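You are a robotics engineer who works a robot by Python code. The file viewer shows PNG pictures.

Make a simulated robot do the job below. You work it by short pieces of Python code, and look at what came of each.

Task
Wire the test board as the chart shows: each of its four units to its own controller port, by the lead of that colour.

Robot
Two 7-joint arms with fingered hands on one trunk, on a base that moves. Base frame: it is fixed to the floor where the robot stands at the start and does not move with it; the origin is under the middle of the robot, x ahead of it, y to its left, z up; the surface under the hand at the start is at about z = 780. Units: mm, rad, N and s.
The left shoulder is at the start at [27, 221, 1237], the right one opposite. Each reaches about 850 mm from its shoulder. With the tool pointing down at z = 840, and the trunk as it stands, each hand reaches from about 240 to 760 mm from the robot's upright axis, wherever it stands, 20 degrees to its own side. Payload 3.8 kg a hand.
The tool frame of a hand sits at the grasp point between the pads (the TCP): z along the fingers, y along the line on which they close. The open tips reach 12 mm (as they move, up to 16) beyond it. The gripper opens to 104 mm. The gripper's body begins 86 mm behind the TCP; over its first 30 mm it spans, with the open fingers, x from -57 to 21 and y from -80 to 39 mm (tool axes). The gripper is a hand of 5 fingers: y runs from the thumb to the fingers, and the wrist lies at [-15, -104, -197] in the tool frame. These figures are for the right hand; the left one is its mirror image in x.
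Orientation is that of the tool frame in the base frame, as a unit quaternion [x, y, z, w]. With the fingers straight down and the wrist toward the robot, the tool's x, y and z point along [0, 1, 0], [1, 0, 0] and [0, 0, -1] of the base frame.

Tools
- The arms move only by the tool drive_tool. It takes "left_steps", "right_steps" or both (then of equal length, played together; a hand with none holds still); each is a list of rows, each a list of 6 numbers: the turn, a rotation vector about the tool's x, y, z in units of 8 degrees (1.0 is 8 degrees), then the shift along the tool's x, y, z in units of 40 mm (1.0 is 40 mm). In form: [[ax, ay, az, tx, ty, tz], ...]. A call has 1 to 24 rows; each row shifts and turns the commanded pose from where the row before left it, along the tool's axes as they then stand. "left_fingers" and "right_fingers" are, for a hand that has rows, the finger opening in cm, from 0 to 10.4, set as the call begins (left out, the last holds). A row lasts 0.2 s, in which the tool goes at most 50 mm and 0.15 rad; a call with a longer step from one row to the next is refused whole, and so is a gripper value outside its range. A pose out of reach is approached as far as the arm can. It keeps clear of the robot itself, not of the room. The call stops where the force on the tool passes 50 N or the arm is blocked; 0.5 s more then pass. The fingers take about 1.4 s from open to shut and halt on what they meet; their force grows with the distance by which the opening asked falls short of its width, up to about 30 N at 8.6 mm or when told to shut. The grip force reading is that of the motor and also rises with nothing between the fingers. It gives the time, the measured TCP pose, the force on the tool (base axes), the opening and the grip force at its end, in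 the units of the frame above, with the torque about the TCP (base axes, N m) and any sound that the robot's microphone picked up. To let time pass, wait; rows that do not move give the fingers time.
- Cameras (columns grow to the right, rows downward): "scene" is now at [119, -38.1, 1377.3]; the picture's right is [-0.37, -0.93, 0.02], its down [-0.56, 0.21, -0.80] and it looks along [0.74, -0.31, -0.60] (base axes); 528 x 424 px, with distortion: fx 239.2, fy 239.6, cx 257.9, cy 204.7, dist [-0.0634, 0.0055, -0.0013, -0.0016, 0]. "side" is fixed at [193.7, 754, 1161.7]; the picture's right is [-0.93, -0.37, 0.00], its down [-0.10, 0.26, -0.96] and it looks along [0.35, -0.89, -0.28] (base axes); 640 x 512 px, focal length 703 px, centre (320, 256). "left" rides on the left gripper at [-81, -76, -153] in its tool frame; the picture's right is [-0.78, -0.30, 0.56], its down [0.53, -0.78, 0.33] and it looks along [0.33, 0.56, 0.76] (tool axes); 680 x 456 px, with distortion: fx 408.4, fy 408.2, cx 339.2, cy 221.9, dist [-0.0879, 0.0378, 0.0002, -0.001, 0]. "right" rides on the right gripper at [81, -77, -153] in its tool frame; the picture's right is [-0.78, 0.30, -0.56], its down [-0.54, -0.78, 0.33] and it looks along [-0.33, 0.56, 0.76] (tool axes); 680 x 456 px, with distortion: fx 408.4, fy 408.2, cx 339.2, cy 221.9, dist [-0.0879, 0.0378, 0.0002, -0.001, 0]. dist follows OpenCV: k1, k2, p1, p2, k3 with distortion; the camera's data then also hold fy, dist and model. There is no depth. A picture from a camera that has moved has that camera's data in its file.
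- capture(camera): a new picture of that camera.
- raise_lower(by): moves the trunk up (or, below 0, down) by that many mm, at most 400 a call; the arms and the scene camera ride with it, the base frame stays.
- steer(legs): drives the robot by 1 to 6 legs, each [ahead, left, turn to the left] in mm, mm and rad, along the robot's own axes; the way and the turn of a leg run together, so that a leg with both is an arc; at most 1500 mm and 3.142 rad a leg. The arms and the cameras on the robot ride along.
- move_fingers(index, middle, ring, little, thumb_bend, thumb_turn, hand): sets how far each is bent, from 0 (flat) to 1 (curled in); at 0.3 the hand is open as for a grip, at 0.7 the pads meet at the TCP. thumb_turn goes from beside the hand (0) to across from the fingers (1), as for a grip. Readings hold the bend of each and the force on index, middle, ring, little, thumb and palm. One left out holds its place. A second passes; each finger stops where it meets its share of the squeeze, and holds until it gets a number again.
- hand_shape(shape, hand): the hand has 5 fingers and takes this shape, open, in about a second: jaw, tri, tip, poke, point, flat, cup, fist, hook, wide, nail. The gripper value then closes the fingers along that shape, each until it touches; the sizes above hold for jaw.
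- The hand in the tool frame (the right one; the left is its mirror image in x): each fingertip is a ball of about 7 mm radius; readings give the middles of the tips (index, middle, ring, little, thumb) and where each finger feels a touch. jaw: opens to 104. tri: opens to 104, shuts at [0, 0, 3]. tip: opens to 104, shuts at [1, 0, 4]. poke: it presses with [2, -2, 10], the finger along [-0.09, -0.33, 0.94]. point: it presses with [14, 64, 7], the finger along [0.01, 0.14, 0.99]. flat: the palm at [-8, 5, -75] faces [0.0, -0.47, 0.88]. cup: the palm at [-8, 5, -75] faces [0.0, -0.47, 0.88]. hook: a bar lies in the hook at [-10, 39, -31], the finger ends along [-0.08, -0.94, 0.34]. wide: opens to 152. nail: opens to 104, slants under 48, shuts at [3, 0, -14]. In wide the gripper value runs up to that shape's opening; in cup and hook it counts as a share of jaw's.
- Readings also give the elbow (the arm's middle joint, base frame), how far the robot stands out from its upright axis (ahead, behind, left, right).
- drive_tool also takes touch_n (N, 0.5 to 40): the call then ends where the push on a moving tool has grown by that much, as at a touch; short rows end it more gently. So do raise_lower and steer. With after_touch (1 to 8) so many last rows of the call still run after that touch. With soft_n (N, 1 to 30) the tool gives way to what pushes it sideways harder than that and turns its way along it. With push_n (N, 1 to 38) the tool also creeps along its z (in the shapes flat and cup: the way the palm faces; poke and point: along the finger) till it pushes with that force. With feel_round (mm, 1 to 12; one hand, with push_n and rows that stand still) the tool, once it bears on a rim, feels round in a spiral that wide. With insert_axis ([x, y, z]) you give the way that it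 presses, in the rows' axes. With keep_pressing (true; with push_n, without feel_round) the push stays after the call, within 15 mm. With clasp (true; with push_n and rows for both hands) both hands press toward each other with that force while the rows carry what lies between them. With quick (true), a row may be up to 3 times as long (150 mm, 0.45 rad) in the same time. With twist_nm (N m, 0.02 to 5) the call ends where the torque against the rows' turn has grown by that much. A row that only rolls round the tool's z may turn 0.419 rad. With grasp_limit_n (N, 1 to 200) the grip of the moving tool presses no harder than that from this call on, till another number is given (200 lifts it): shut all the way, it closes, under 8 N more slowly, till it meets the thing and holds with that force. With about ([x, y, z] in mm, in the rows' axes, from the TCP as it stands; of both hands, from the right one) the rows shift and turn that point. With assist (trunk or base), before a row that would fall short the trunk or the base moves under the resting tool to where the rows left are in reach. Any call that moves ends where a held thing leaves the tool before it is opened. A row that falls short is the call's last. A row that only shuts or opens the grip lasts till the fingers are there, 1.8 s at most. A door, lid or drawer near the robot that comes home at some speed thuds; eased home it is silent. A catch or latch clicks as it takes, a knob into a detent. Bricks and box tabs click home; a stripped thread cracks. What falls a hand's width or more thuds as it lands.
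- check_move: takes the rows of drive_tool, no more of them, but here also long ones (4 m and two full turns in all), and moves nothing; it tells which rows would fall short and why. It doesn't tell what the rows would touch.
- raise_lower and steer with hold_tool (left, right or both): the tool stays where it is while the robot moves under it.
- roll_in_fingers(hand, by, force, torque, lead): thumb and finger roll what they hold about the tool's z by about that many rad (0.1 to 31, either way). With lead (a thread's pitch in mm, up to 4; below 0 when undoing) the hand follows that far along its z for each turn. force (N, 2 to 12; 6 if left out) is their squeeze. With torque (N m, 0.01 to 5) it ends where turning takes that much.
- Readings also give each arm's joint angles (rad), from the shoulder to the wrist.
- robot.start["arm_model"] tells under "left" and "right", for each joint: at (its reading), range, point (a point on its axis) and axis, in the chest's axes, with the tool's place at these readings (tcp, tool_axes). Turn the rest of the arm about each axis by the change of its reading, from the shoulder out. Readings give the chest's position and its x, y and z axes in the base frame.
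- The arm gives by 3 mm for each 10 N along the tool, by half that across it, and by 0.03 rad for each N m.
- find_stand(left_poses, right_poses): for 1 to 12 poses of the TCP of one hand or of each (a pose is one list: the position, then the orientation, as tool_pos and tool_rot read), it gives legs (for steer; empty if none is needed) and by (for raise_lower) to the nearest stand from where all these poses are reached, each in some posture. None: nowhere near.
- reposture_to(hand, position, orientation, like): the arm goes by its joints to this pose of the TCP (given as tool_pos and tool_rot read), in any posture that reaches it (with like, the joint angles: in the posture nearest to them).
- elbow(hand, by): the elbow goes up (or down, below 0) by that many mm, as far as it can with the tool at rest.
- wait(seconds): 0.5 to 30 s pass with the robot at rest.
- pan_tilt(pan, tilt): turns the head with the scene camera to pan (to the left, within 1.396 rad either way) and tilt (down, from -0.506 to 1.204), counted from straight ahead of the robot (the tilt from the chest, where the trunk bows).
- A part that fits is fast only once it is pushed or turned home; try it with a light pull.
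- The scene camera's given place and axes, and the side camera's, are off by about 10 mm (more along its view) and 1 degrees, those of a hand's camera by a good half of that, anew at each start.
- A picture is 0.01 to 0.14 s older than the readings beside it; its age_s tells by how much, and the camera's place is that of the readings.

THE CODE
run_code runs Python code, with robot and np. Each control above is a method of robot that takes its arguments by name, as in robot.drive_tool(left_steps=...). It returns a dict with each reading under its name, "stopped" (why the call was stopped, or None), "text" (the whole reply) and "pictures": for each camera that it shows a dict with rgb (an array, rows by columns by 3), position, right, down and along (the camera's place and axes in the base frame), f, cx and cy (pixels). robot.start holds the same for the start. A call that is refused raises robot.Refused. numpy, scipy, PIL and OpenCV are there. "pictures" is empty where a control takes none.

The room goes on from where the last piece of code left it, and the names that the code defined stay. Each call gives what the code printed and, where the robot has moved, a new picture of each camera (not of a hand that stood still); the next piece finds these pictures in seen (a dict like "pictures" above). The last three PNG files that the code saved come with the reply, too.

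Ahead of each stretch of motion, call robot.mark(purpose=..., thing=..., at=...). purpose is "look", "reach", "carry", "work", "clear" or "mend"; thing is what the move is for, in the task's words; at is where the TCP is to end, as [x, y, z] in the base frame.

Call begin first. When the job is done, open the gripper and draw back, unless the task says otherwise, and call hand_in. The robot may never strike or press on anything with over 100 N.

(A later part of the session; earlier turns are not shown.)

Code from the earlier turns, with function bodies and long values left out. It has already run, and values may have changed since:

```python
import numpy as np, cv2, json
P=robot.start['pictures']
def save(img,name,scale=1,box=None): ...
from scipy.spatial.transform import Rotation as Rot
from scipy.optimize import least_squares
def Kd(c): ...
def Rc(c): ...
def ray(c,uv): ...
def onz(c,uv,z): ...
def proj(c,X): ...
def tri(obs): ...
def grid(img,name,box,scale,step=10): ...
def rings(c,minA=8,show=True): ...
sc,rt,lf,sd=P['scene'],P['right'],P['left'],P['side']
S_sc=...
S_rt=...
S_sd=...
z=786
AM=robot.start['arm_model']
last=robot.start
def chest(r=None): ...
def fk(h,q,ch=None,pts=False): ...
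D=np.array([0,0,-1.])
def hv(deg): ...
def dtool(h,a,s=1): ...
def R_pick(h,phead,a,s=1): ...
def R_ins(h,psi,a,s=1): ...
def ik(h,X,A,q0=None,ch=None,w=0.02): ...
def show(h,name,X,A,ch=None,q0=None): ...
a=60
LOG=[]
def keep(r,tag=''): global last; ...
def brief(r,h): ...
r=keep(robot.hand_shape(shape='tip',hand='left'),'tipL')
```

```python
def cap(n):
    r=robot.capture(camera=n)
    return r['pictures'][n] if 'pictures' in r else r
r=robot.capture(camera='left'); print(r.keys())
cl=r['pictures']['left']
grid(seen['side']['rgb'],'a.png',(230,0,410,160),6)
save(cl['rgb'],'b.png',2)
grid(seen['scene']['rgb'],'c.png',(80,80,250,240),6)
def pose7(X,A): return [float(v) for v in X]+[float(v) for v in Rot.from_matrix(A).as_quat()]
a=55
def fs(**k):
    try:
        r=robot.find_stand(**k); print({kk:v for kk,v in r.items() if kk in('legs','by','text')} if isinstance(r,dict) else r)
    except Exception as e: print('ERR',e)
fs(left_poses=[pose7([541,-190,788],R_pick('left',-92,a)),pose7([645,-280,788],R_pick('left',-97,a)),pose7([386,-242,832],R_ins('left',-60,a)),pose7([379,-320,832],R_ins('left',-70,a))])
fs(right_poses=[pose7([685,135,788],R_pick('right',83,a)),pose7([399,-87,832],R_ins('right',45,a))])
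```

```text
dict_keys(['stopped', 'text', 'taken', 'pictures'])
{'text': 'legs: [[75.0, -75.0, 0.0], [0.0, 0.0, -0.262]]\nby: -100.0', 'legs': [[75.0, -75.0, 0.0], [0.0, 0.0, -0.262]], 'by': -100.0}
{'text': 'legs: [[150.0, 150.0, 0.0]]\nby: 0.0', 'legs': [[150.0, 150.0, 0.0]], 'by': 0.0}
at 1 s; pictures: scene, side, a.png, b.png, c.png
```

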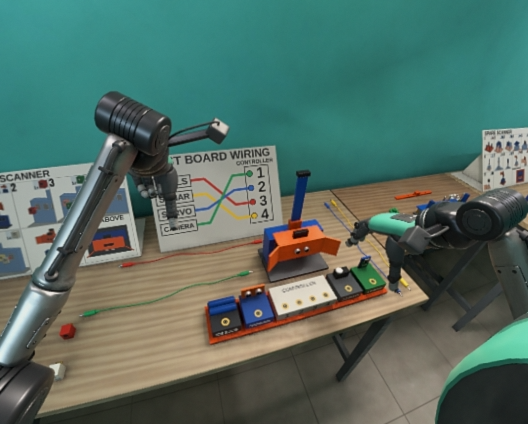

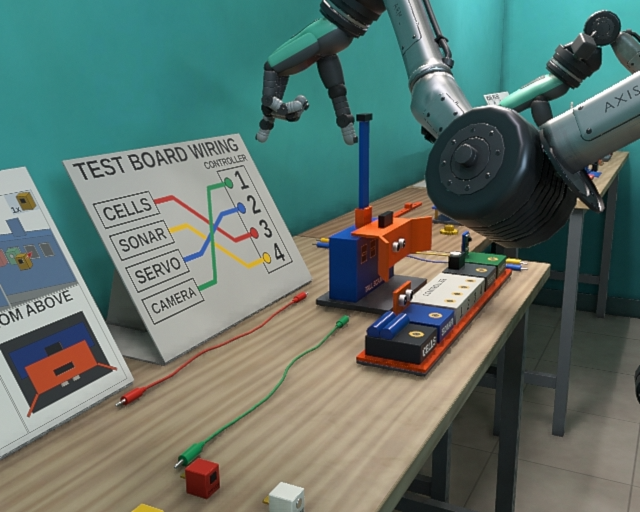

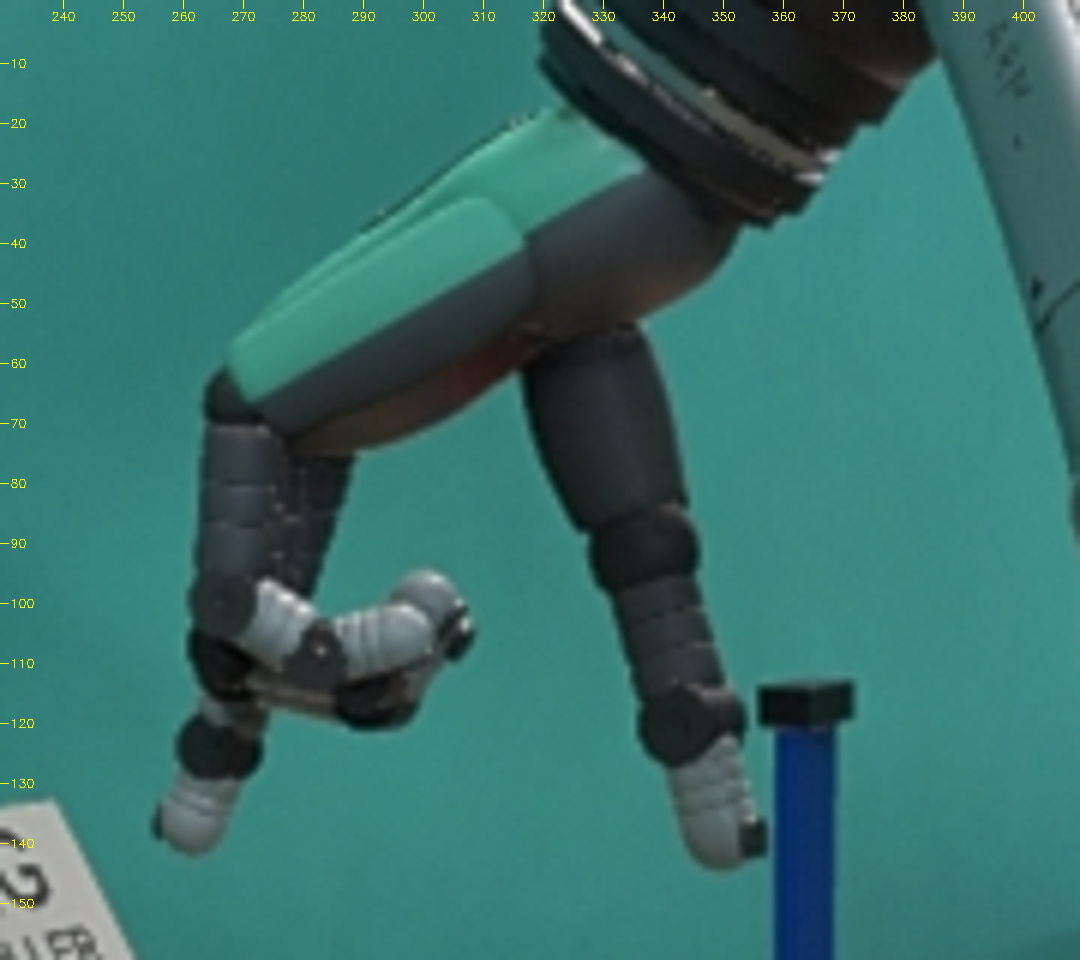

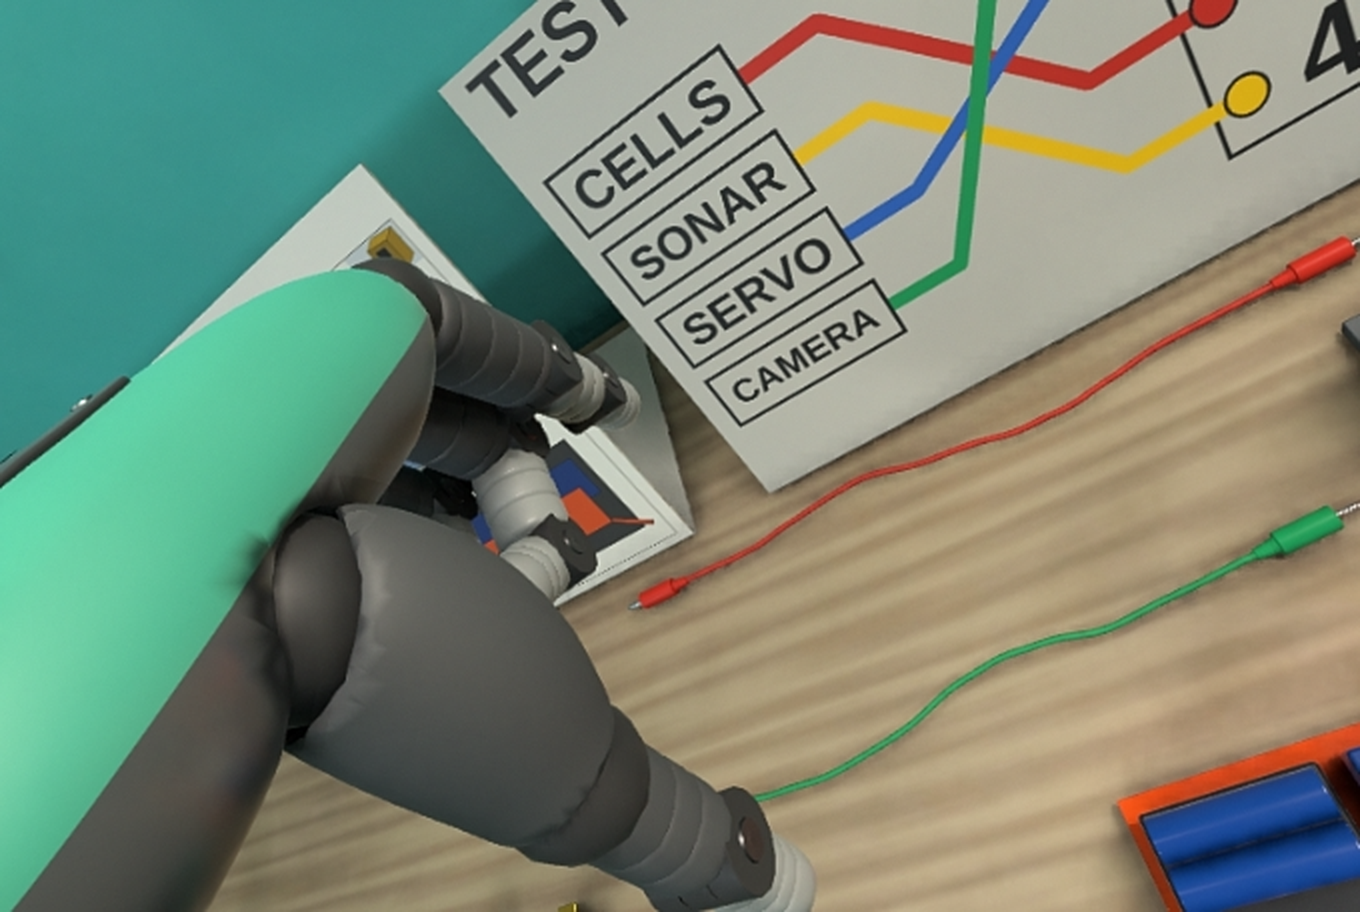

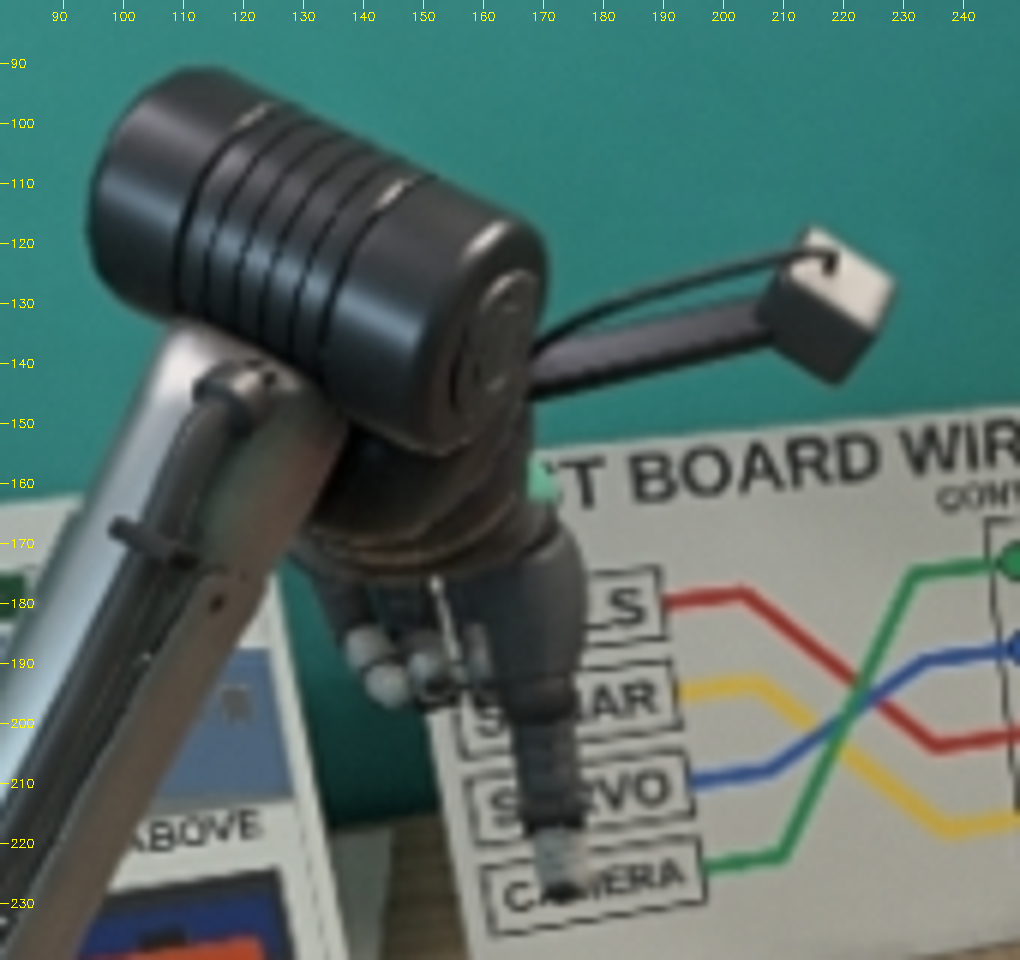

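```python
grid(lf['rgb'],'a.png',(290,130,480,320),6)
grid(sd['rgb'],'b.png',(300,190,560,385),5)
grid(rt['rgb'],'c.png',(20,20,420,456),2.6,20)
```

```text
at 1 s; pictures: a.png, b.png, c.png
```

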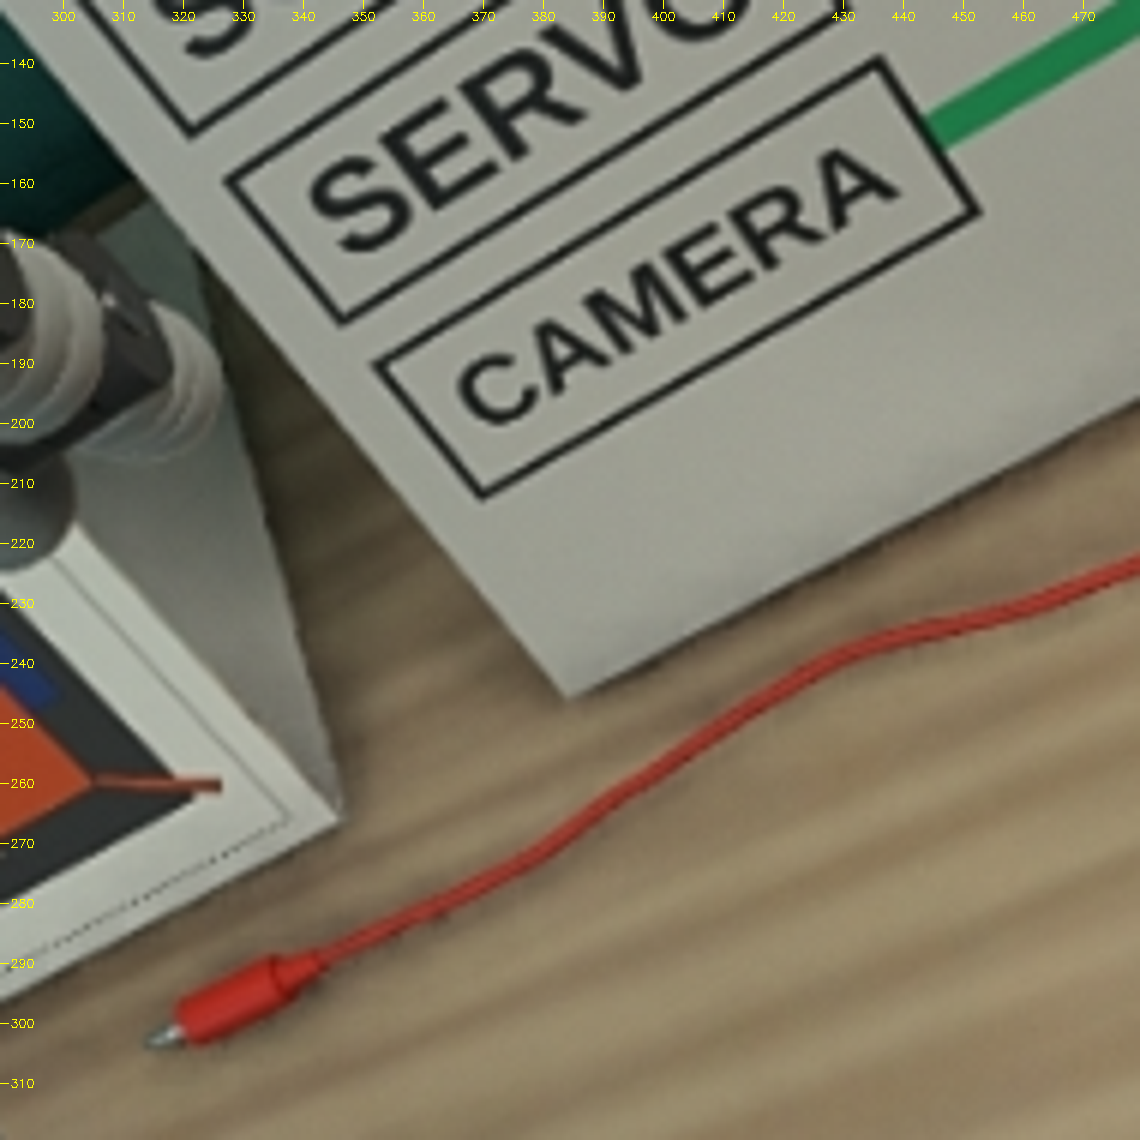

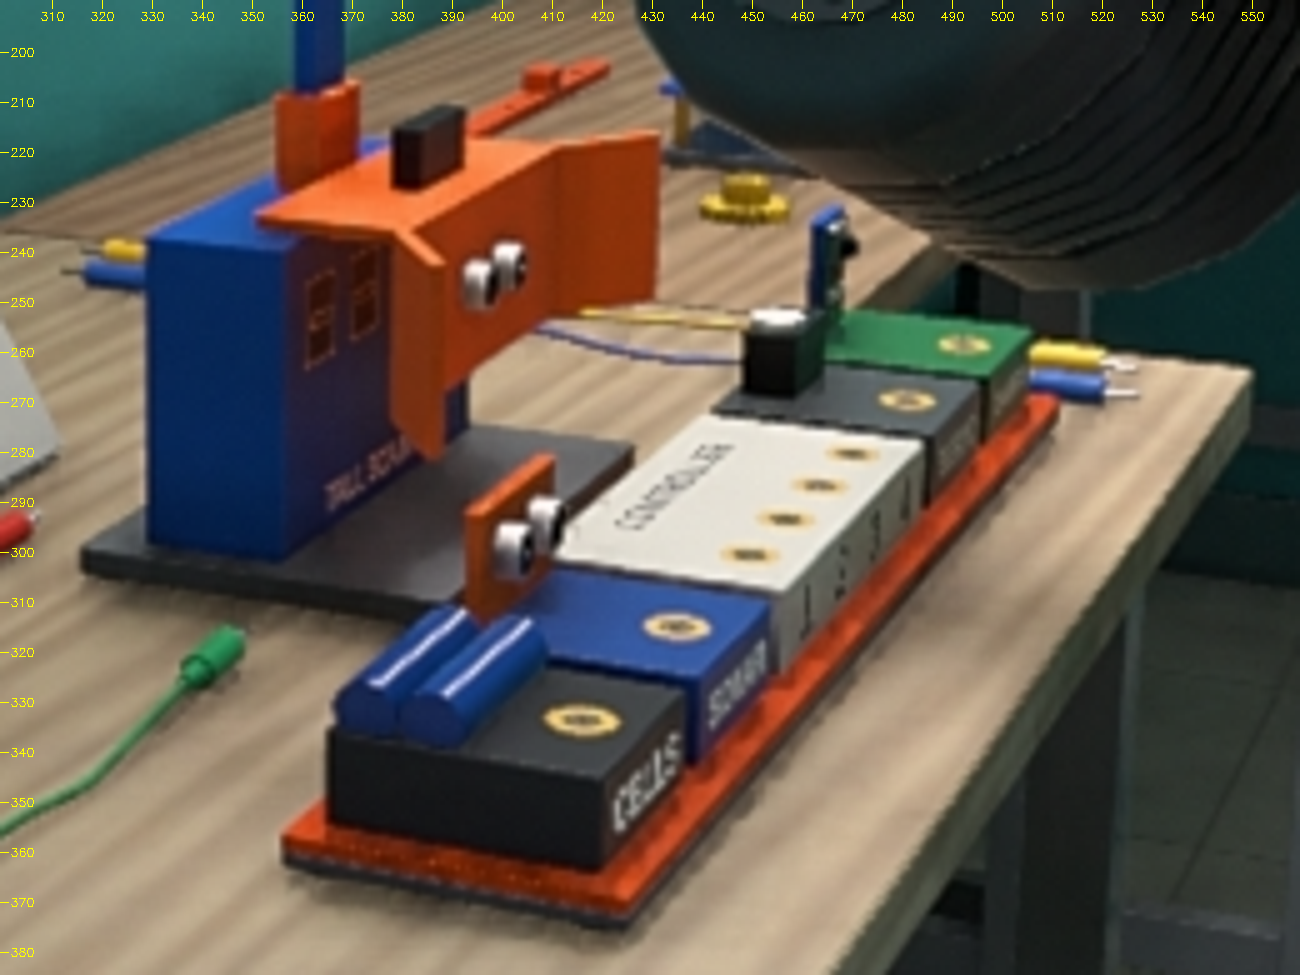

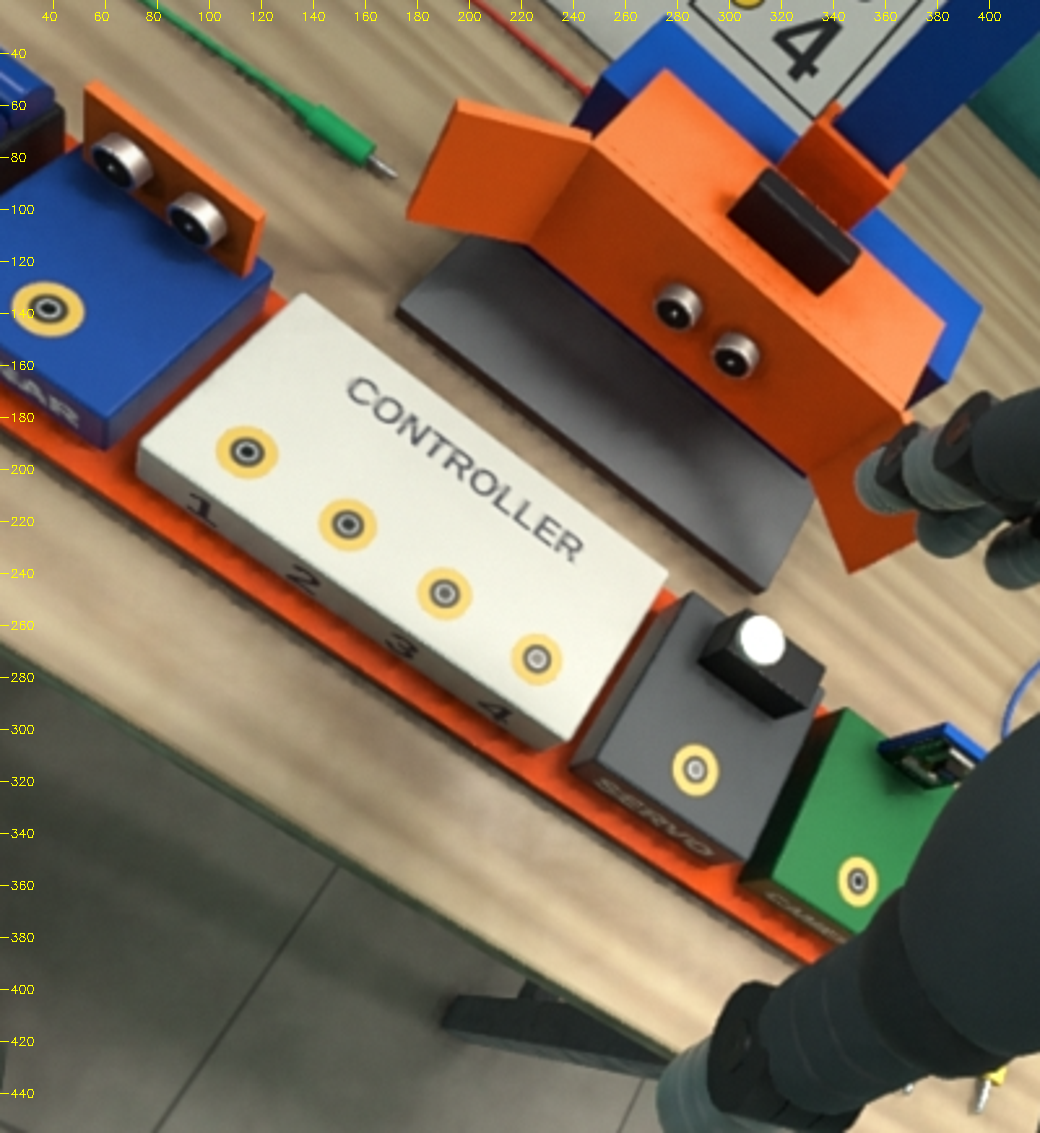

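```python
VIEWS={'sc0':('scene',sc),'sd0':('side',sd),'lf0':('left',lf),'rt0':('right',rt)}
OBS=[]; KNOWN={}; ZG={}
def ob(v,d,s=0.7):
    for n,uv in d.items(): OBS.append((v,n,np.array(uv,float),s))
ob('sc0',S_sc,0.5); ob('rt0',S_rt,0.4); ob('sd0',S_sd,0.5)
for k in S_sc: ZG[k]=('sock',0)
ob('lf0',{'dot4':(623.3,47.3),'chBL':(384.3,245.8),'chTL':(219.5,45.5),'ch2BR':(346.3,266.2),'ch2TR':(180,82.5),'lTL':(352.5,190.5),'lTR':(436.2,139.5),'lBR':(452.2,164.7),'lBL':(370,212),'redLtip':(314,303.3),'bBL':(558.5,401)})
ob('sd0',{'dot4':(266.5,258.7),'chBL':(163.5,364),'chTL':(63,161),'chTR':(240,134.5),'ch2BR':(132.5,379.5),'ch2TR':(26,167),'lTL':(141.5,299),'lTR':(192.5,277.5),'lBR':(203.5,299.5),'lBL':(153.5,323.5),'redLtip':(115.5,404.5),'bBL':(356.3,356.5),'greenLtip':(174,467),
 'ctlFL':(454,308.3),'ctlFR':(483.5,277.6),'ctlBR':(441,272.5),'sbFR':(426.3,279),'sbBL':(315.8,299.5),'boxBL':(329,237.5),'wLtop':(388,242.8),'wLbot':(387.5,281.5),'wRbot':(430.7,249.5),'wRtop':(431.5,216),'blueNtip':(527.2,268.2),'yelNtip':(527,262.6),'tabC':(550,263.5),'blueFtip':(312,244),'yelFtip':(316,240),'camFR':(505.5,255.2),'bFR':(511.3,269)})
ob('sc0',{'dot4':(253.5,215.3),'chBL':(160,252),'chTR':(275,145.5),'ch2BR':(140.5,255),'redLtip':(118,266),'bBL':(205,306.5),'greenLtip':(79,315),'greenRtip':(252,271.3),'ctlFL':(277,314.5),'ctlFR':(336.5,297),'ctlBR':(323.5,275),'ctlBL':(268.5,288),'sbFR':(327.5,267),'sbFL':(270.5,281),'sbBL':(258,249.5),'boxBL':(264,228.5),'wLtop':(269,256),'wLbot':(267.5,271),'wRbot':(336.3,255),'wRtop':(340.3,241.5),'blueNtip':(402,295.8),'yelNtip':(410,290),'tabC':(428,298),'camFR':(385.3,283.5),'bFR':(386.5,290.5)},0.8)
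ob('rt0',{'dot4':(307.2,14.6),'greenRtip':(171.7,87),'ctlFL':(72.3,189.5),'ctlFR':(238.5,304),'ctlBR':(276.2,240),'ctlBL':(136,132.5),'sbFR':(312.7,246.5),'sbFL':(171.7,139.5),'boxBL':(277,26),'wLtop':(196,58),'wLbot':(176.3,103),'wRbot':(346,240),'blueNtip':(368.5,439),'yelNtip':(396.3,446)})
for k in ['ctlFL','ctlFR','ctlBR','ctlBL','camFR']: ZG[k]=('sock',0)
for k in ['redLtip','greenLtip','greenRtip','blueNtip','yelNtip','blueFtip','yelFtip']: ZG[k]=('table',6)
for k in ['chBL','ch2BR']: ZG[k]=('table',1)
ZG['tabC']=('table',0)
def Tpose(h,r=None):
    r=r or last
    return np.array(r[h+'_tool_pos'],float),Rot.from_quat(r[h+'_tool_rot']).as_matrix()
X0,A0=Tpose('left',robot.start)
KNOWN['Lidx0']=X0+A0@np.array([-1,58.5,2.5]); KNOWN['Lthb0']=X0+A0@np.array([0,-59.5,2])
ob('sd0',{'Lidx0':(261.7,136.3),'Lthb0':(349.5,139)},1.0)
ob('sc0',{'Lthb0':(172.5,225.5)},1.0)
CORR={n:np.zeros(6) for n in ['scene','side','left','right']}; PTS={}; ZS={'sock':812.,'table':780.}; VC={}
def corr(name,c,x=None,vx=None):
    x=CORR[name] if x is None else x
    R=Rc(c); R2=R@Rot.from_rotvec(np.radians(x[:3])).as_matrix(); p=np.array(c['position'])+R@x[3:]
    if vx is not None:
        R2=Rot.from_rotvec(np.radians(vx[:3])).as_matrix()@R2; p=p+vx[3:]
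    d=dict(c); d.update(position=p,right=R2[:,0],down=R2[:,1],along=R2[:,2]); return d
def fproj(p,R,c,X):
    Xc=(X-p)@R; x=Xc[:,0]/Xc[:,2]; y=Xc[:,1]/Xc[:,2]; r2=x*x+y*y
    k1,k2,p1,p2,k3=c.get('dist',np.zeros(5)); f=1+k1*r2+k2*r2*r2+k3*r2**3
    return np.c_[c['f']*(x*f+2*p1*x*y+p2*(r2+2*x*x))+c['cx'],c.get('fy',c['f'])*(y*f+p1*(r2+2*y*y)+2*p2*x*y)+c['cy']]
TOOLOBS=[]  # (hand, point in tool frame, uv, sigma, view)
ZPRI={'table':(780,4)}
def BA(verbose=True):
    names=sorted({o[1] for o in OBS}); cams=list(CORR); vs=list(VIEWS)
    for n in names:
        if n not in PTS:
            o=[(corr(*VIEWS[v]),uv) for v,m,uv,s in OBS if m==n]
            if n in KNOWN: PTS[n]=KNOWN[n].copy()
            elif n in ZG: PTS[n]=onz(*o[0],ZS[ZG[n][0]]+ZG[n][1])
            else: PTS[n]=tri(o)[0]
    x0=np.r_[np.concatenate([CORR[c] for c in cams]),np.concatenate([VC.get(v,np.zeros(6)) for v in vs]),ZS['sock'],ZS['table'],np.concatenate([PTS[n] for n in names])]
    i1=24;i2=i1+6*len(vs); ix={n:i for i,n in enumerate(names)}
    byv={v:([ix[o[1]] for o in OBS if o[0]==v],np.array([o[2] for o in OBS if o[0]==v]),np.array([o[3] for o in OBS if o[0]==v])) for v in vs}
    R0={v:Rc(VIEWS[v][1]) for v in vs}
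    def f(x,rep=False):
        C=x[:24].reshape(4,6); V=x[i1:i2].reshape(-1,6); z={'sock':x[i2],'table':x[i2+1]}; Q=x[i2+2:].reshape(-1,3); res=[]
        CR=Rot.from_rotvec(np.radians(C[:,:3])).as_matrix(); VR=Rot.from_rotvec(np.radians(V[:,:3])).as_matrix()
        for j,v in enumerate(vs):
            nm,c=VIEWS[v]; ci=cams.index(nm); ii,uv,s=byv[v]
            if len(ii):
                e=fproj(np.array(c['position'])+R0[v]@C[ci,3:]+V[j,3:],VR[j]@R0[v]@CR[ci],c,Q[ii])-uv
                res.append((e/s[:,None]).ravel())
                if rep:
                    print(v,'rms %.2f'%np.sqrt((e**2).mean()),[(names[k],ee.round(1).tolist()) for k,ee in zip(ii,e) if np.abs(ee).max()>1.6])
            res.append(V[j]/(np.array([.08,.08,.08,.8,.8,.8]) if nm!='side' else np.array([.01,.01,.01,.1,.1,.1])))
        for j,c in enumerate(cams):
            res.append(C[j]/(np.array([.7,.7,.7,6,6,10]) if c in('scene','side') else np.array([.4,.4,.4,3.5,3.5,5.5])))
        res.append(np.array([(Q[ix[n],2]-z[g]-dz)/0.5 for n,(g,dz) in ZG.items() if n in ix]))
        for n,Xk in KNOWN.items():
            if n in ix: res.append((Q[ix[n]]-Xk)/1.0)
        res.append(np.array([(z[g]-m)/s for g,(m,s) in ZPRI.items()]))
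        return np.concatenate(res)
    r=least_squares(f,x0,loss='soft_l1',f_scale=2,x_scale='jac',max_nfev=40)
    x=r.x
    for j,c in enumerate(cams): CORR[c]=x[6*j:6*j+6]
    for j,v in enumerate(vs): VC[v]=x[i1+6*j:i1+6*j+6]
    ZS['sock'],ZS['table']=x[i2],x[i2+1]
    for n in names: PTS[n]=x[i2+2+3*ix[n]:i2+5+3*ix[n]]
    if verbose:
        f(x,True); print({c:np.round(v,2).tolist() for c,v in CORR.items()},ZS)
BA()
for n,v in PTS.items(): print(n,v,end='; ')
```

```text
sc0 rms 0.35 []
sd0 rms 0.33 [('ch2BR', [0.0, 1.8])]
lf0 rms 0.19 []
rt0 rms 0.19 []
{'scene': [-0.43, 0.01, -0.56, 11.16, -1.56, 8.66], 'side': [0.56, -0.36, 0.29, -1.48, -3.49, -13.34], 'left': [-0.1, -0.05, 0.45, 1.64, 0.87, 9.73], 'right': [-0.27, 0.06, -0.16, -1.75, -0.72, 2.29]} {'sock': np.float64(817.4342572817914), 'table': np.float64(778.2703549255394)}
Lidx0 [ 591.2  -35.2 1078.5]; Lthb0 [ 473.3  -34.  1079.2]; bBL [471.8 -59.7 788.6]; bFR [ 331.2 -547.9  790. ]; blueFtip [ 763.6 -611.3  784.3]; blueNtip [ 305.  -582.5  784.3]; boxBL [ 593.  -273.4  892.5]; camFR [ 341.9 -539.4  817.5]; camera [ 361.5 -509.7  817.4]; cells [400.2 -96.3 817.5]; ch2BR [717.5  96.1 779.8]; ch2TR [ 865.5   81.3 1043.2]; chBL [712.   35.8 779.3]; chTL [ 861.    19.6 1043. ]; chTR [ 819.3 -402.5 1039.7]; ctlBL [ 447.1 -228.2  817.4]; ctlBR [ 431.2 -389.   817.5]; ctlFL [ 372.  -219.5  817. ]; ctlFR [ 356.9 -382.8  817.5]; dot4 [ 716.4 -290.2  840.7]; greenLtip [555.3 249.8 784.1]; greenRtip [ 538.4 -218.8  784.2]; lBL [735.5  18.6 827.6]; lBR [724.9 -93.7 827.4]; lTL [753.3  16.8 859.9]; lTR [743.  -95.7 859.1]; p1 [ 386.6 -246.3  817.5]; p2 [ 382.8 -284.2  817.5]; p3 [ 379.4 -322.1  817.5]; p4 [ 375.6 -360.1  817.5]; redLtip [693.2 161.1 784. ]; sbBL [ 613.1 -264.6  785.6]; sbFL [ 481.5 -252.5  786.9]; sbFR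 [ 467.  -439.4  786.3]; servo [ 369.5 -430.1  817.4]; sonar [ 393.  -176.4  817.5]; tabC [ 268.6 -655.1  778.3]; wLbot [ 483.7 -241.4  839. ]; wLtop [ 484.4 -240.5  902. ]; wRbot [ 463.6 -450.5  839.7]; wRtop [ 463.8 -448.4  901.8]; yelFtip [ 768.9 -647.6  784.3]; yelNtip [ 310.  -621.8  784.3];
at 1 s; pictures: none, as the robot has not moved
```

```python
def V(v): return corr(*VIEWS[v],vx=VC.get(v))
zt=ZS['table']; zp=zt+6
L,Sd,Sc,Rt=V('lf0'),V('sd0'),V('sc0'),V('rt0')
print('greenR front',onz(L,(667,258),zp),onz(Rt,(161,78.5),zp),'back',onz(L,(639,271.5),zp),onz(Rt,(140,64),zp),'relief end',onz(L,(626.5,277),zp))
print('greenL front',onz(Sd,(181.5,460.5),zp),'back',onz(Sd,(196,447.5),zp))
print('redL front',onz(L,(321,299.8),zp),'back',onz(L,(336.5,292.8),zp),onz(L,(343.5,289.5),zp))
print('redR front',onz(L,(674.5,122.5),zp),'back',onz(L,(646,136),zp))
print('chart base',[onz(L,p,zt+1) for p in [(384.3,245.8),(479,196),(560,152.5),(676,90)]])
print('chart2 base',[onz(L,p,zt+1) for p in [(346.3,266.2),(290,295.5)]],onz(Sd,(0,458),zt+1))
print('red cable',[onz(L,p,zt+2) for p in [(380,271),(430,238.5),(470,226),(500,218),(540,200),(580,170),(620,149)]])
print('green cable',[onz(L,p,zt+2) for p in [(382,398),(420,385),(470,347),(510,325),(550,315),(600,290)]])
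print('blueN',onz(Sd,(520,267),zp),onz(Sd,(506,266),zp),'yelN',onz(Sd,(520,261.3),zp),onz(Sd,(506,260),zp),onz(Sc,(401,279),zp),onz(Sc,(406.5,285.5),zp))
print('blue cable',[onz(Sc,p,zt+2) for p in [(330,209),(345,228),(360,250),(370,261),(385,276)]])
print('yel cable',[onz(Sc,p,zt+2) for p in [(337,207),(350,223),(370,243),(386,263)]])
print('cam pcb',tri([(Rt,(384,299)),(Sd,(466,231))]),tri([(Sc,(369.5,256)),(Sd,(466,231))]))
print('servo top',tri([(Rt,(312.7,266)),(Sd,(455,253))]))
print('sonar top',tri([(Rt,(121,102)),(Sd,(408.5,280.5))]),tri([(Rt,(55,51)),(Sd,(394,291))]))
print('mast',tri([(Sc,(303,172)),(Sd,(364,115))]))
print('red cube',tri([(Sc,(67,328)),(Sd,(202,464))]))
```

```text
greenR front [ 540.  -205.9  784.3] [ 539.5 -205.4  784.3] back [ 540.7 -180.7  784.3] [ 539.2 -180.7  784.3] relief end [ 541.5 -169.4  784.3]
greenL front [554.3 237.7 784.3] back [553.8 211.1 784.3]
redL front [691.7 147.9 784.3] back [688.3 121.9 784.3] [687.  110.4 784.3]
redR front [ 647.2 -292.   784.3] back [ 650.7 -266.1  784.3]
chart base [array([712. ,  35.7, 779.3]), array([698.8, -97.5, 779.3]), array([ 689.6, -196.2,  779.3]), array([ 678.5, -317.4,  779.3])]
chart2 base [array([717.3,  97.1, 779.3]), array([727.1, 198.6, 779.3])] [735.5 294.3 779.3]
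red cable [array([683.9,  54.5, 780.3]), array([685.4, -22. , 780.3]), array([671.5, -70.6, 780.3]), array([ 660.3, -103.6,  780.3]), array([ 653.6, -149.2,  780.3]), array([ 658.8, -199.6,  780.3]), array([ 655.3, -241.8,  780.3])]
green cable [array([544.1, 112.7, 780.3]), array([539. ,  63.2, 780.3]), array([551.3,  -6.1, 780.3]), array([552.7, -54. , 780.3]), array([543.5, -92.9, 780.3]), array([ 542.8, -144.3,  780.3])]
blueN [ 319.  -586.9  784.3] [ 345.1 -584.5  784.3] yelN [ 323.7 -628.1  784.3] [ 350.9 -628.   784.3] [ 347.5 -625.9  784.3] [ 323.7 -623.4  784.3]
blue cable [array([ 716.4, -623.8,  780.3]), array([ 600.2, -609.7,  780.3]), array([ 491.4, -588.9,  780.3]), array([ 441. , -587.8,  780.3]), array([ 376.8, -590.7,  780.3])]
yel cable [array([ 717.7, -660. ,  780.3]), array([ 616.5, -646.4,  780.3]), array([ 504.6, -645.3,  780.3]), array([ 414.6, -632.2,  780.3])]
cam pcb (array([ 410.6, -495.1,  869. ]), [0.7, 0.7]) (array([ 414.5, -527.6,  860.3]), [1.3, 1.3])
servo top (array([ 414.6, -424.4,  844.4]), [0.4, 0.4])
sonar top (array([ 441.9, -211.1,  853.8]), [0.1, 0.1]) (array([ 447. , -152. ,  854.8]), [0.4, 0.4])
mast (array([ 562. , -355.8, 1083.4]), [0.3, 0.3])
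red cube (array([514.7, 261.9, 803. ]), [0.3, 0.3])
at 1 s; pictures: none, as the robot has not moved
```

```python
CH0=chest(robot.start)
def stand(bx,by,th,dz):
    Rz=Rot.from_euler('z',th,degrees=True).as_matrix()
    return Rz@CH0[0]+np.array([bx,by,dz]),Rz@CH0[1]
a=50
def SK(n,dz=16): return PTS[n]+np.array([0,0,dz])
def score(h,X,A,ch):
    q0=[0.5,0.2,-0.8,1.4,-0.3,-0.9,0.5]
    q,e,ea=ik(h,np.array(X,float),A,q0,ch,w=0.005)
    lo,hi=np.array(AM[h]['range']).T
    m=np.minimum(q-lo,hi-q); m[3]=min(q[3]-0.35,hi[3]-q[3])
    return (-(e+ea*5)/100 if e+ea>1.5 else m.min()),q
T1=[('left','gR',[540,-193,787],R_pick('left',-91,a)),('left','p1',SK('p1'),R_ins('left',-75,a)),('right','gL',[510,90,787],R_pick('right',70,a)),('right','cam',SK('camera'),R_ins('right',45,a)),('right','rL',[678,135,787],R_pick('right',76,a)),('right','cells',SK('cells'),R_ins('right',50,a))]
import time
t=time.time()
for st in [(0,0,0,0),(0,0,0,-100),(0,0,0,-150),(50,0,0,-100),(50,-50,0,-100),(50,-50,0,-150),(0,-50,0,-150),(80,-50,0,-100)]:
    ch=stand(*st); print(st,[(n,round(score(h,X,A,ch)[0],2)) for h,n,X,A in T1])
print(time.time()-t)
```

```text
(0, 0, 0, 0) [('gR', np.float64(0.38)), ('p1', np.float64(0.23)), ('gL', np.float64(0.56)), ('cam', np.float64(0.6)), ('rL', np.float64(-0.36)), ('cells', np.float64(0.4))]
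(0, 0, 0, -100) [('gR', np.float64(0.49)), ('p1', np.float64(0.24)), ('gL', np.float64(0.6)), ('cam', np.float64(0.37)), ('rL', np.float64(0.25)), ('cells', np.float64(0.15))]
(0, 0, 0, -150) [('gR', np.float64(0.51)), ('p1', np.float64(0.23)), ('gL', np.float64(0.61)), ('cam', np.float64(0.29)), ('rL', np.float64(0.38)), ('cells', np.float64(0.06))]
(50, 0, 0, -100) [('gR', np.float64(0.53)), ('p1', np.float64(0.23)), ('gL', np.float64(0.61)), ('cam', np.float64(0.29)), ('rL', np.float64(0.46)), ('cells', np.float64(-0.05))]
(50, -50, 0, -100) [('gR', np.float64(0.62)), ('p1', np.float64(0.38)), ('gL', np.float64(0.54)), ('cam', np.float64(0.15)), ('rL', np.float64(0.31)), ('cells', np.float64(0.14))]
(50, -50, 0, -150) [('gR', np.float64(0.63)), ('p1', np.float64(0.34)), ('gL', np.float64(0.54)), ('cam', np.float64(0.06)), ('rL', np.float64(0.36)), ('cells', np.float64(0.05))]
(0, -50, 0, -150) [('gR', np.float64(0.6)), ('p1', np.float64(0.39)), ('gL', np.float64(0.54)), ('cam', np.float64(0.15)), ('rL', np.float64(0.12)), ('cells', np.float64(0.16))]
(80, -50, 0, -100) [('gR', np.float64(0.63)), ('p1', np.float64(0.36)), ('gL', np.float64(0.54)), ('cam', np.float64(0.11)), ('rL', np.float64(0.38)), ('cells', np.float64(0.09))]
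40.303476333618164
at 1 s; pictures: none, as the robot has not moved
```

```python
from scipy.interpolate import CubicSpline, PchipInterpolator
from scipy.spatial.transform import Slerp, RotationSpline
def path(h,wps,vmm=36,vrad=0.12,start=None,n=None,ease=True):
    """wps: list of (X,A). smooth path from the present pose -> list of poses"""
    X0,A0=start or Tpose(h)
    Xs=np.array([X0]+[np.array(w[0],float) for w in wps]); Rs=Rot.from_matrix([A0]+[w[1] for w in wps])
    seg=[max(np.linalg.norm(Xs[i+1]-Xs[i])/vmm,(Rs[i].inv()*Rs[i+1]).magnitude()/vrad,1e-3) for i in range(len(wps))]
    T=np.r_[0,np.cumsum(seg)]
    if len(wps)>1: fx=PchipInterpolator(T,Xs)
    else: fx=lambda t: Xs[0]+np.outer(np.atleast_1d(t)/T[-1],Xs[1]-Xs[0])
    fr=Slerp(T,Rs)
    tt=np.linspace(0,T[-1],400); xx=fx(tt); rr=fr(tt)
    ds=np.maximum(np.linalg.norm(np.diff(xx,axis=0),axis=1)/vmm,(rr[:-1].inv()*rr[1:]).magnitude()/vrad)+1e-9
    S=np.r_[0,np.cumsum(ds)]
    N=n or int(np.ceil(S[-1]+(1.0 if ease and S[-1]>1 else 0)))
    N=max(N,1); w=np.ones(N)
    if ease and N>=3: w[0]=0.55; w[-1]=0.45
    s=np.cumsum(w)/w.sum()*S[-1]
    t=np.clip(np.interp(s,S,tt),0,T[-1])
    return [(X0,A0)]+list(zip(fx(t),fr(t).as_matrix()))
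def rows(ps):
    out=[]
    for (X0,A0),(X1,A1) in zip(ps[:-1],ps[1:]):
        out.append([float(v) for v in np.r_[np.degrees(Rot.from_matrix(A0.T@A1).as_rotvec())/8,A0.T@(X1-X0)/40]])
    return out
def chk(h,ps):
    rw=rows(ps)
    if len(rw)>24:
        k=int(np.ceil(len(rw)/24)); idx=list(range(0,len(ps)-1,k))+[len(ps)-1]; rw=rows([ps[i] for i in idx])
    r=robot.check_move(**{h+'_steps':rw}); print(len(ps)-1,'rows:',r['text'])
def go(h,ps,fingers=None,tag='',still=0,**k):
    rw=rows(ps)+[[0]*6]*still
    for i in range(0,len(rw),24):
        kw={h+'_steps':rw[i:i+24]}; kw.update(k)
        if fingers is not None and i==0: kw[h+'_fingers']=fingers
        r=keep(robot.drive_tool(**kw),tag)
        if r['stopped']: break
    X,A=Tpose(h)
    print(tag,'t',r['time_s'],'stopped:',r['stopped'],'| pos',X,'err',X-ps[-1][0],'rot err deg %.2f'%np.degrees(Rot.from_matrix(A.T@ps[-1][1]).magnitude()),'F',r[h+'_ft_force'],'w',r[h+'_gripper_width'],'grip',r[h+'_finger_force'])
    ex=[l for l in r['text'].split('\n') if not any(l.startswith(p) for p in('left_','right_','time_s','trunk travel','robot x','stands out','chest','head pan'))]
    if ex: print(ex)
    return r
a=50
Ag=R_pick('left',-91,a)
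PIN=np.array([0,0,3.])
def tcp_for(Xp,A,pin=PIN): return np.array(Xp,float)-A@pin
gR=np.array([540,-192,zt+7])
ps=path('left',[(tcp_for(gR+[0,12,55],Ag),Ag)])
chk('left',ps)
robot.mark(purpose='reach',thing='green lead, right plug',at=tcp_for(gR,Ag).tolist())
r=go('left',ps,3.0,'pre gR')
brief(r,'left')
```

```text
9 rows: every row is in reach
left fingertips at the last pose, as now bent (base frame): [[597.0, -182.0, 842.0], [537.0, -145.0, 870.0], [533.0, -127.0, 866.0], [531.0, -114.0, 862.0], [480.0, -179.0, 842.0]]
pre gR t 3.1 stopped: None | pos [ 538.9 -179.7  842.7] err [-1.1 -1.6  0.1] rot err deg 0.57 F [-0.1, -0.6, 0.3] w 31.2 grip 0.0
["left joints allow a turn about the tool's z of: [0.349, -0.698]"]
t 3.1 stopped None
  tool_pos [538.9, -179.7, 842.7]
  ft_force [-0.1, -0.6, 0.3]
  gripper_width 31.2
  finger_force 0.0
  finger forces [0.1, 0.0, 0.0, 0.0, 0.1, 0.1]
  bend [0.59, 0.93, 0.95, 0.96, 0.58, 1.0]
  fingertips [[-0.3, 21.1, 2.9], [8.9, -3.8, -46.6], [24.9, -6.7, -57.0], [37.2, -7.5, -61.9], [-0.1, -22.9, 3.7]]
  joint angles [0.634, -0.03, -0.871, 1.187, 0.316, -0.693, 1.066]
  elbow [202.0, 190.6, 1003.8]
at 3 s; pictures: scene, left, side
```

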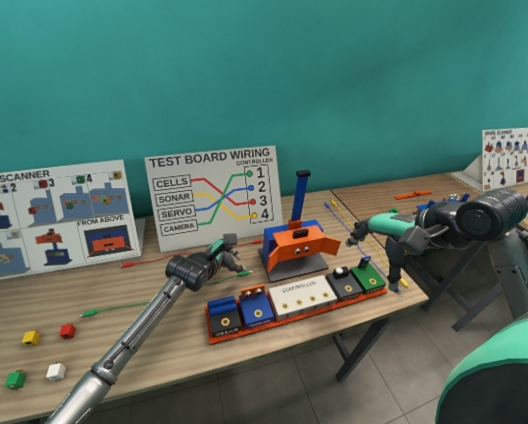

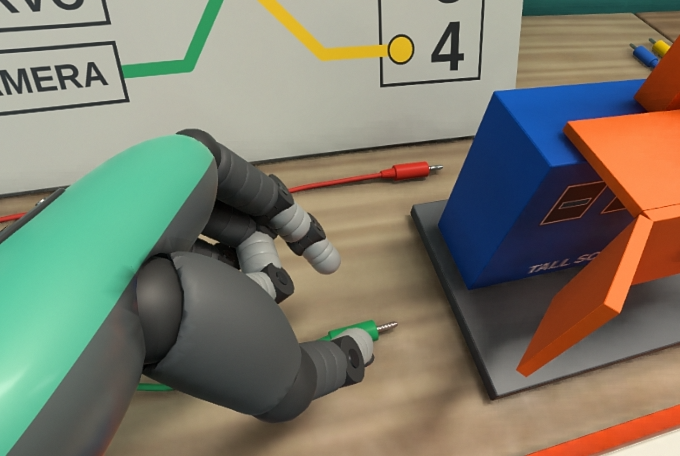

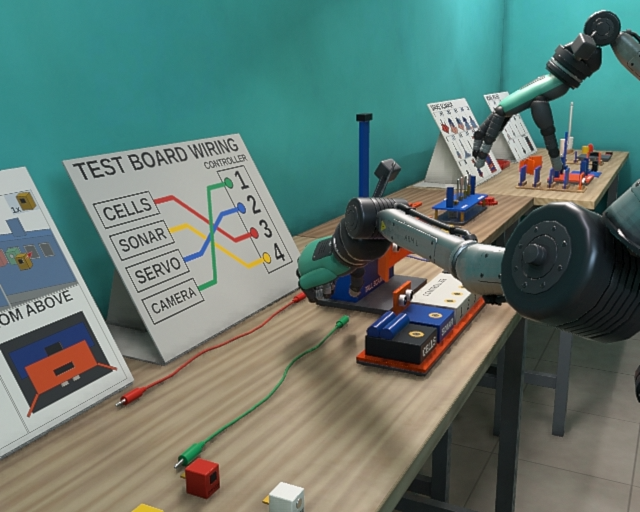

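```python
lf1=seen['left']; VIEWS['lf1']=('left',lf1); r1=last
grid(lf1['rgb'],'a.png',(280,220,420,390),6.5)
grid(lf1['rgb'],'b.png',(360,20,680,420),2.8,20)
for n in ['dot4','lTR','lBR','boxBL','sbBL','sbFL','wLtop','wLbot','greenRtip','blueFtip']: print(n,proj(V('lf1'),PTS[n]))
X,A=Tpose('left'); print([proj(V('lf1'),X+A@np.array(p)) for p in [(-0.3,21.7,3.3),(0,-22.9,3.3)]])
print(A.T@(np.array(lf1['position'])-X), (A.T@Rc(lf1)).round(4).tolist())
X,A=Tpose('left',robot.start);print(A.T@(np.array(lf['position'])-X), (A.T@Rc(lf)).round(4).tolist())
```

```text
dot4 [[400.1  55.5]]
lTR [[115.4  47.2]]
lBR [[128.9 104.4]]
boxBL [[493.7 100.3]]
sbBL [[413.4 211.4]]
sbFL [[497.6 405.3]]
wLtop [[607.2 317. ]]
wLbot [[520.1 380.2]]
greenRtip [[395.9 328.4]]
blueFtip [[624.1  49.4]]
[array([[328., 262.]]), array([[358.2, 351.8]])]
[ -81.1  -76.  -154.2] [[-0.7776, 0.533, 0.3336], [-0.2935, -0.7769, 0.557], [0.5561, 0.3352, 0.7605]]
[ -81.6  -77.2 -153.7] [[-0.7774, 0.5339, 0.3325], [-0.2953, -0.7765, 0.5566], [0.5553, 0.3345, 0.7614]]
at 3 s; pictures: a.png, b.png
```

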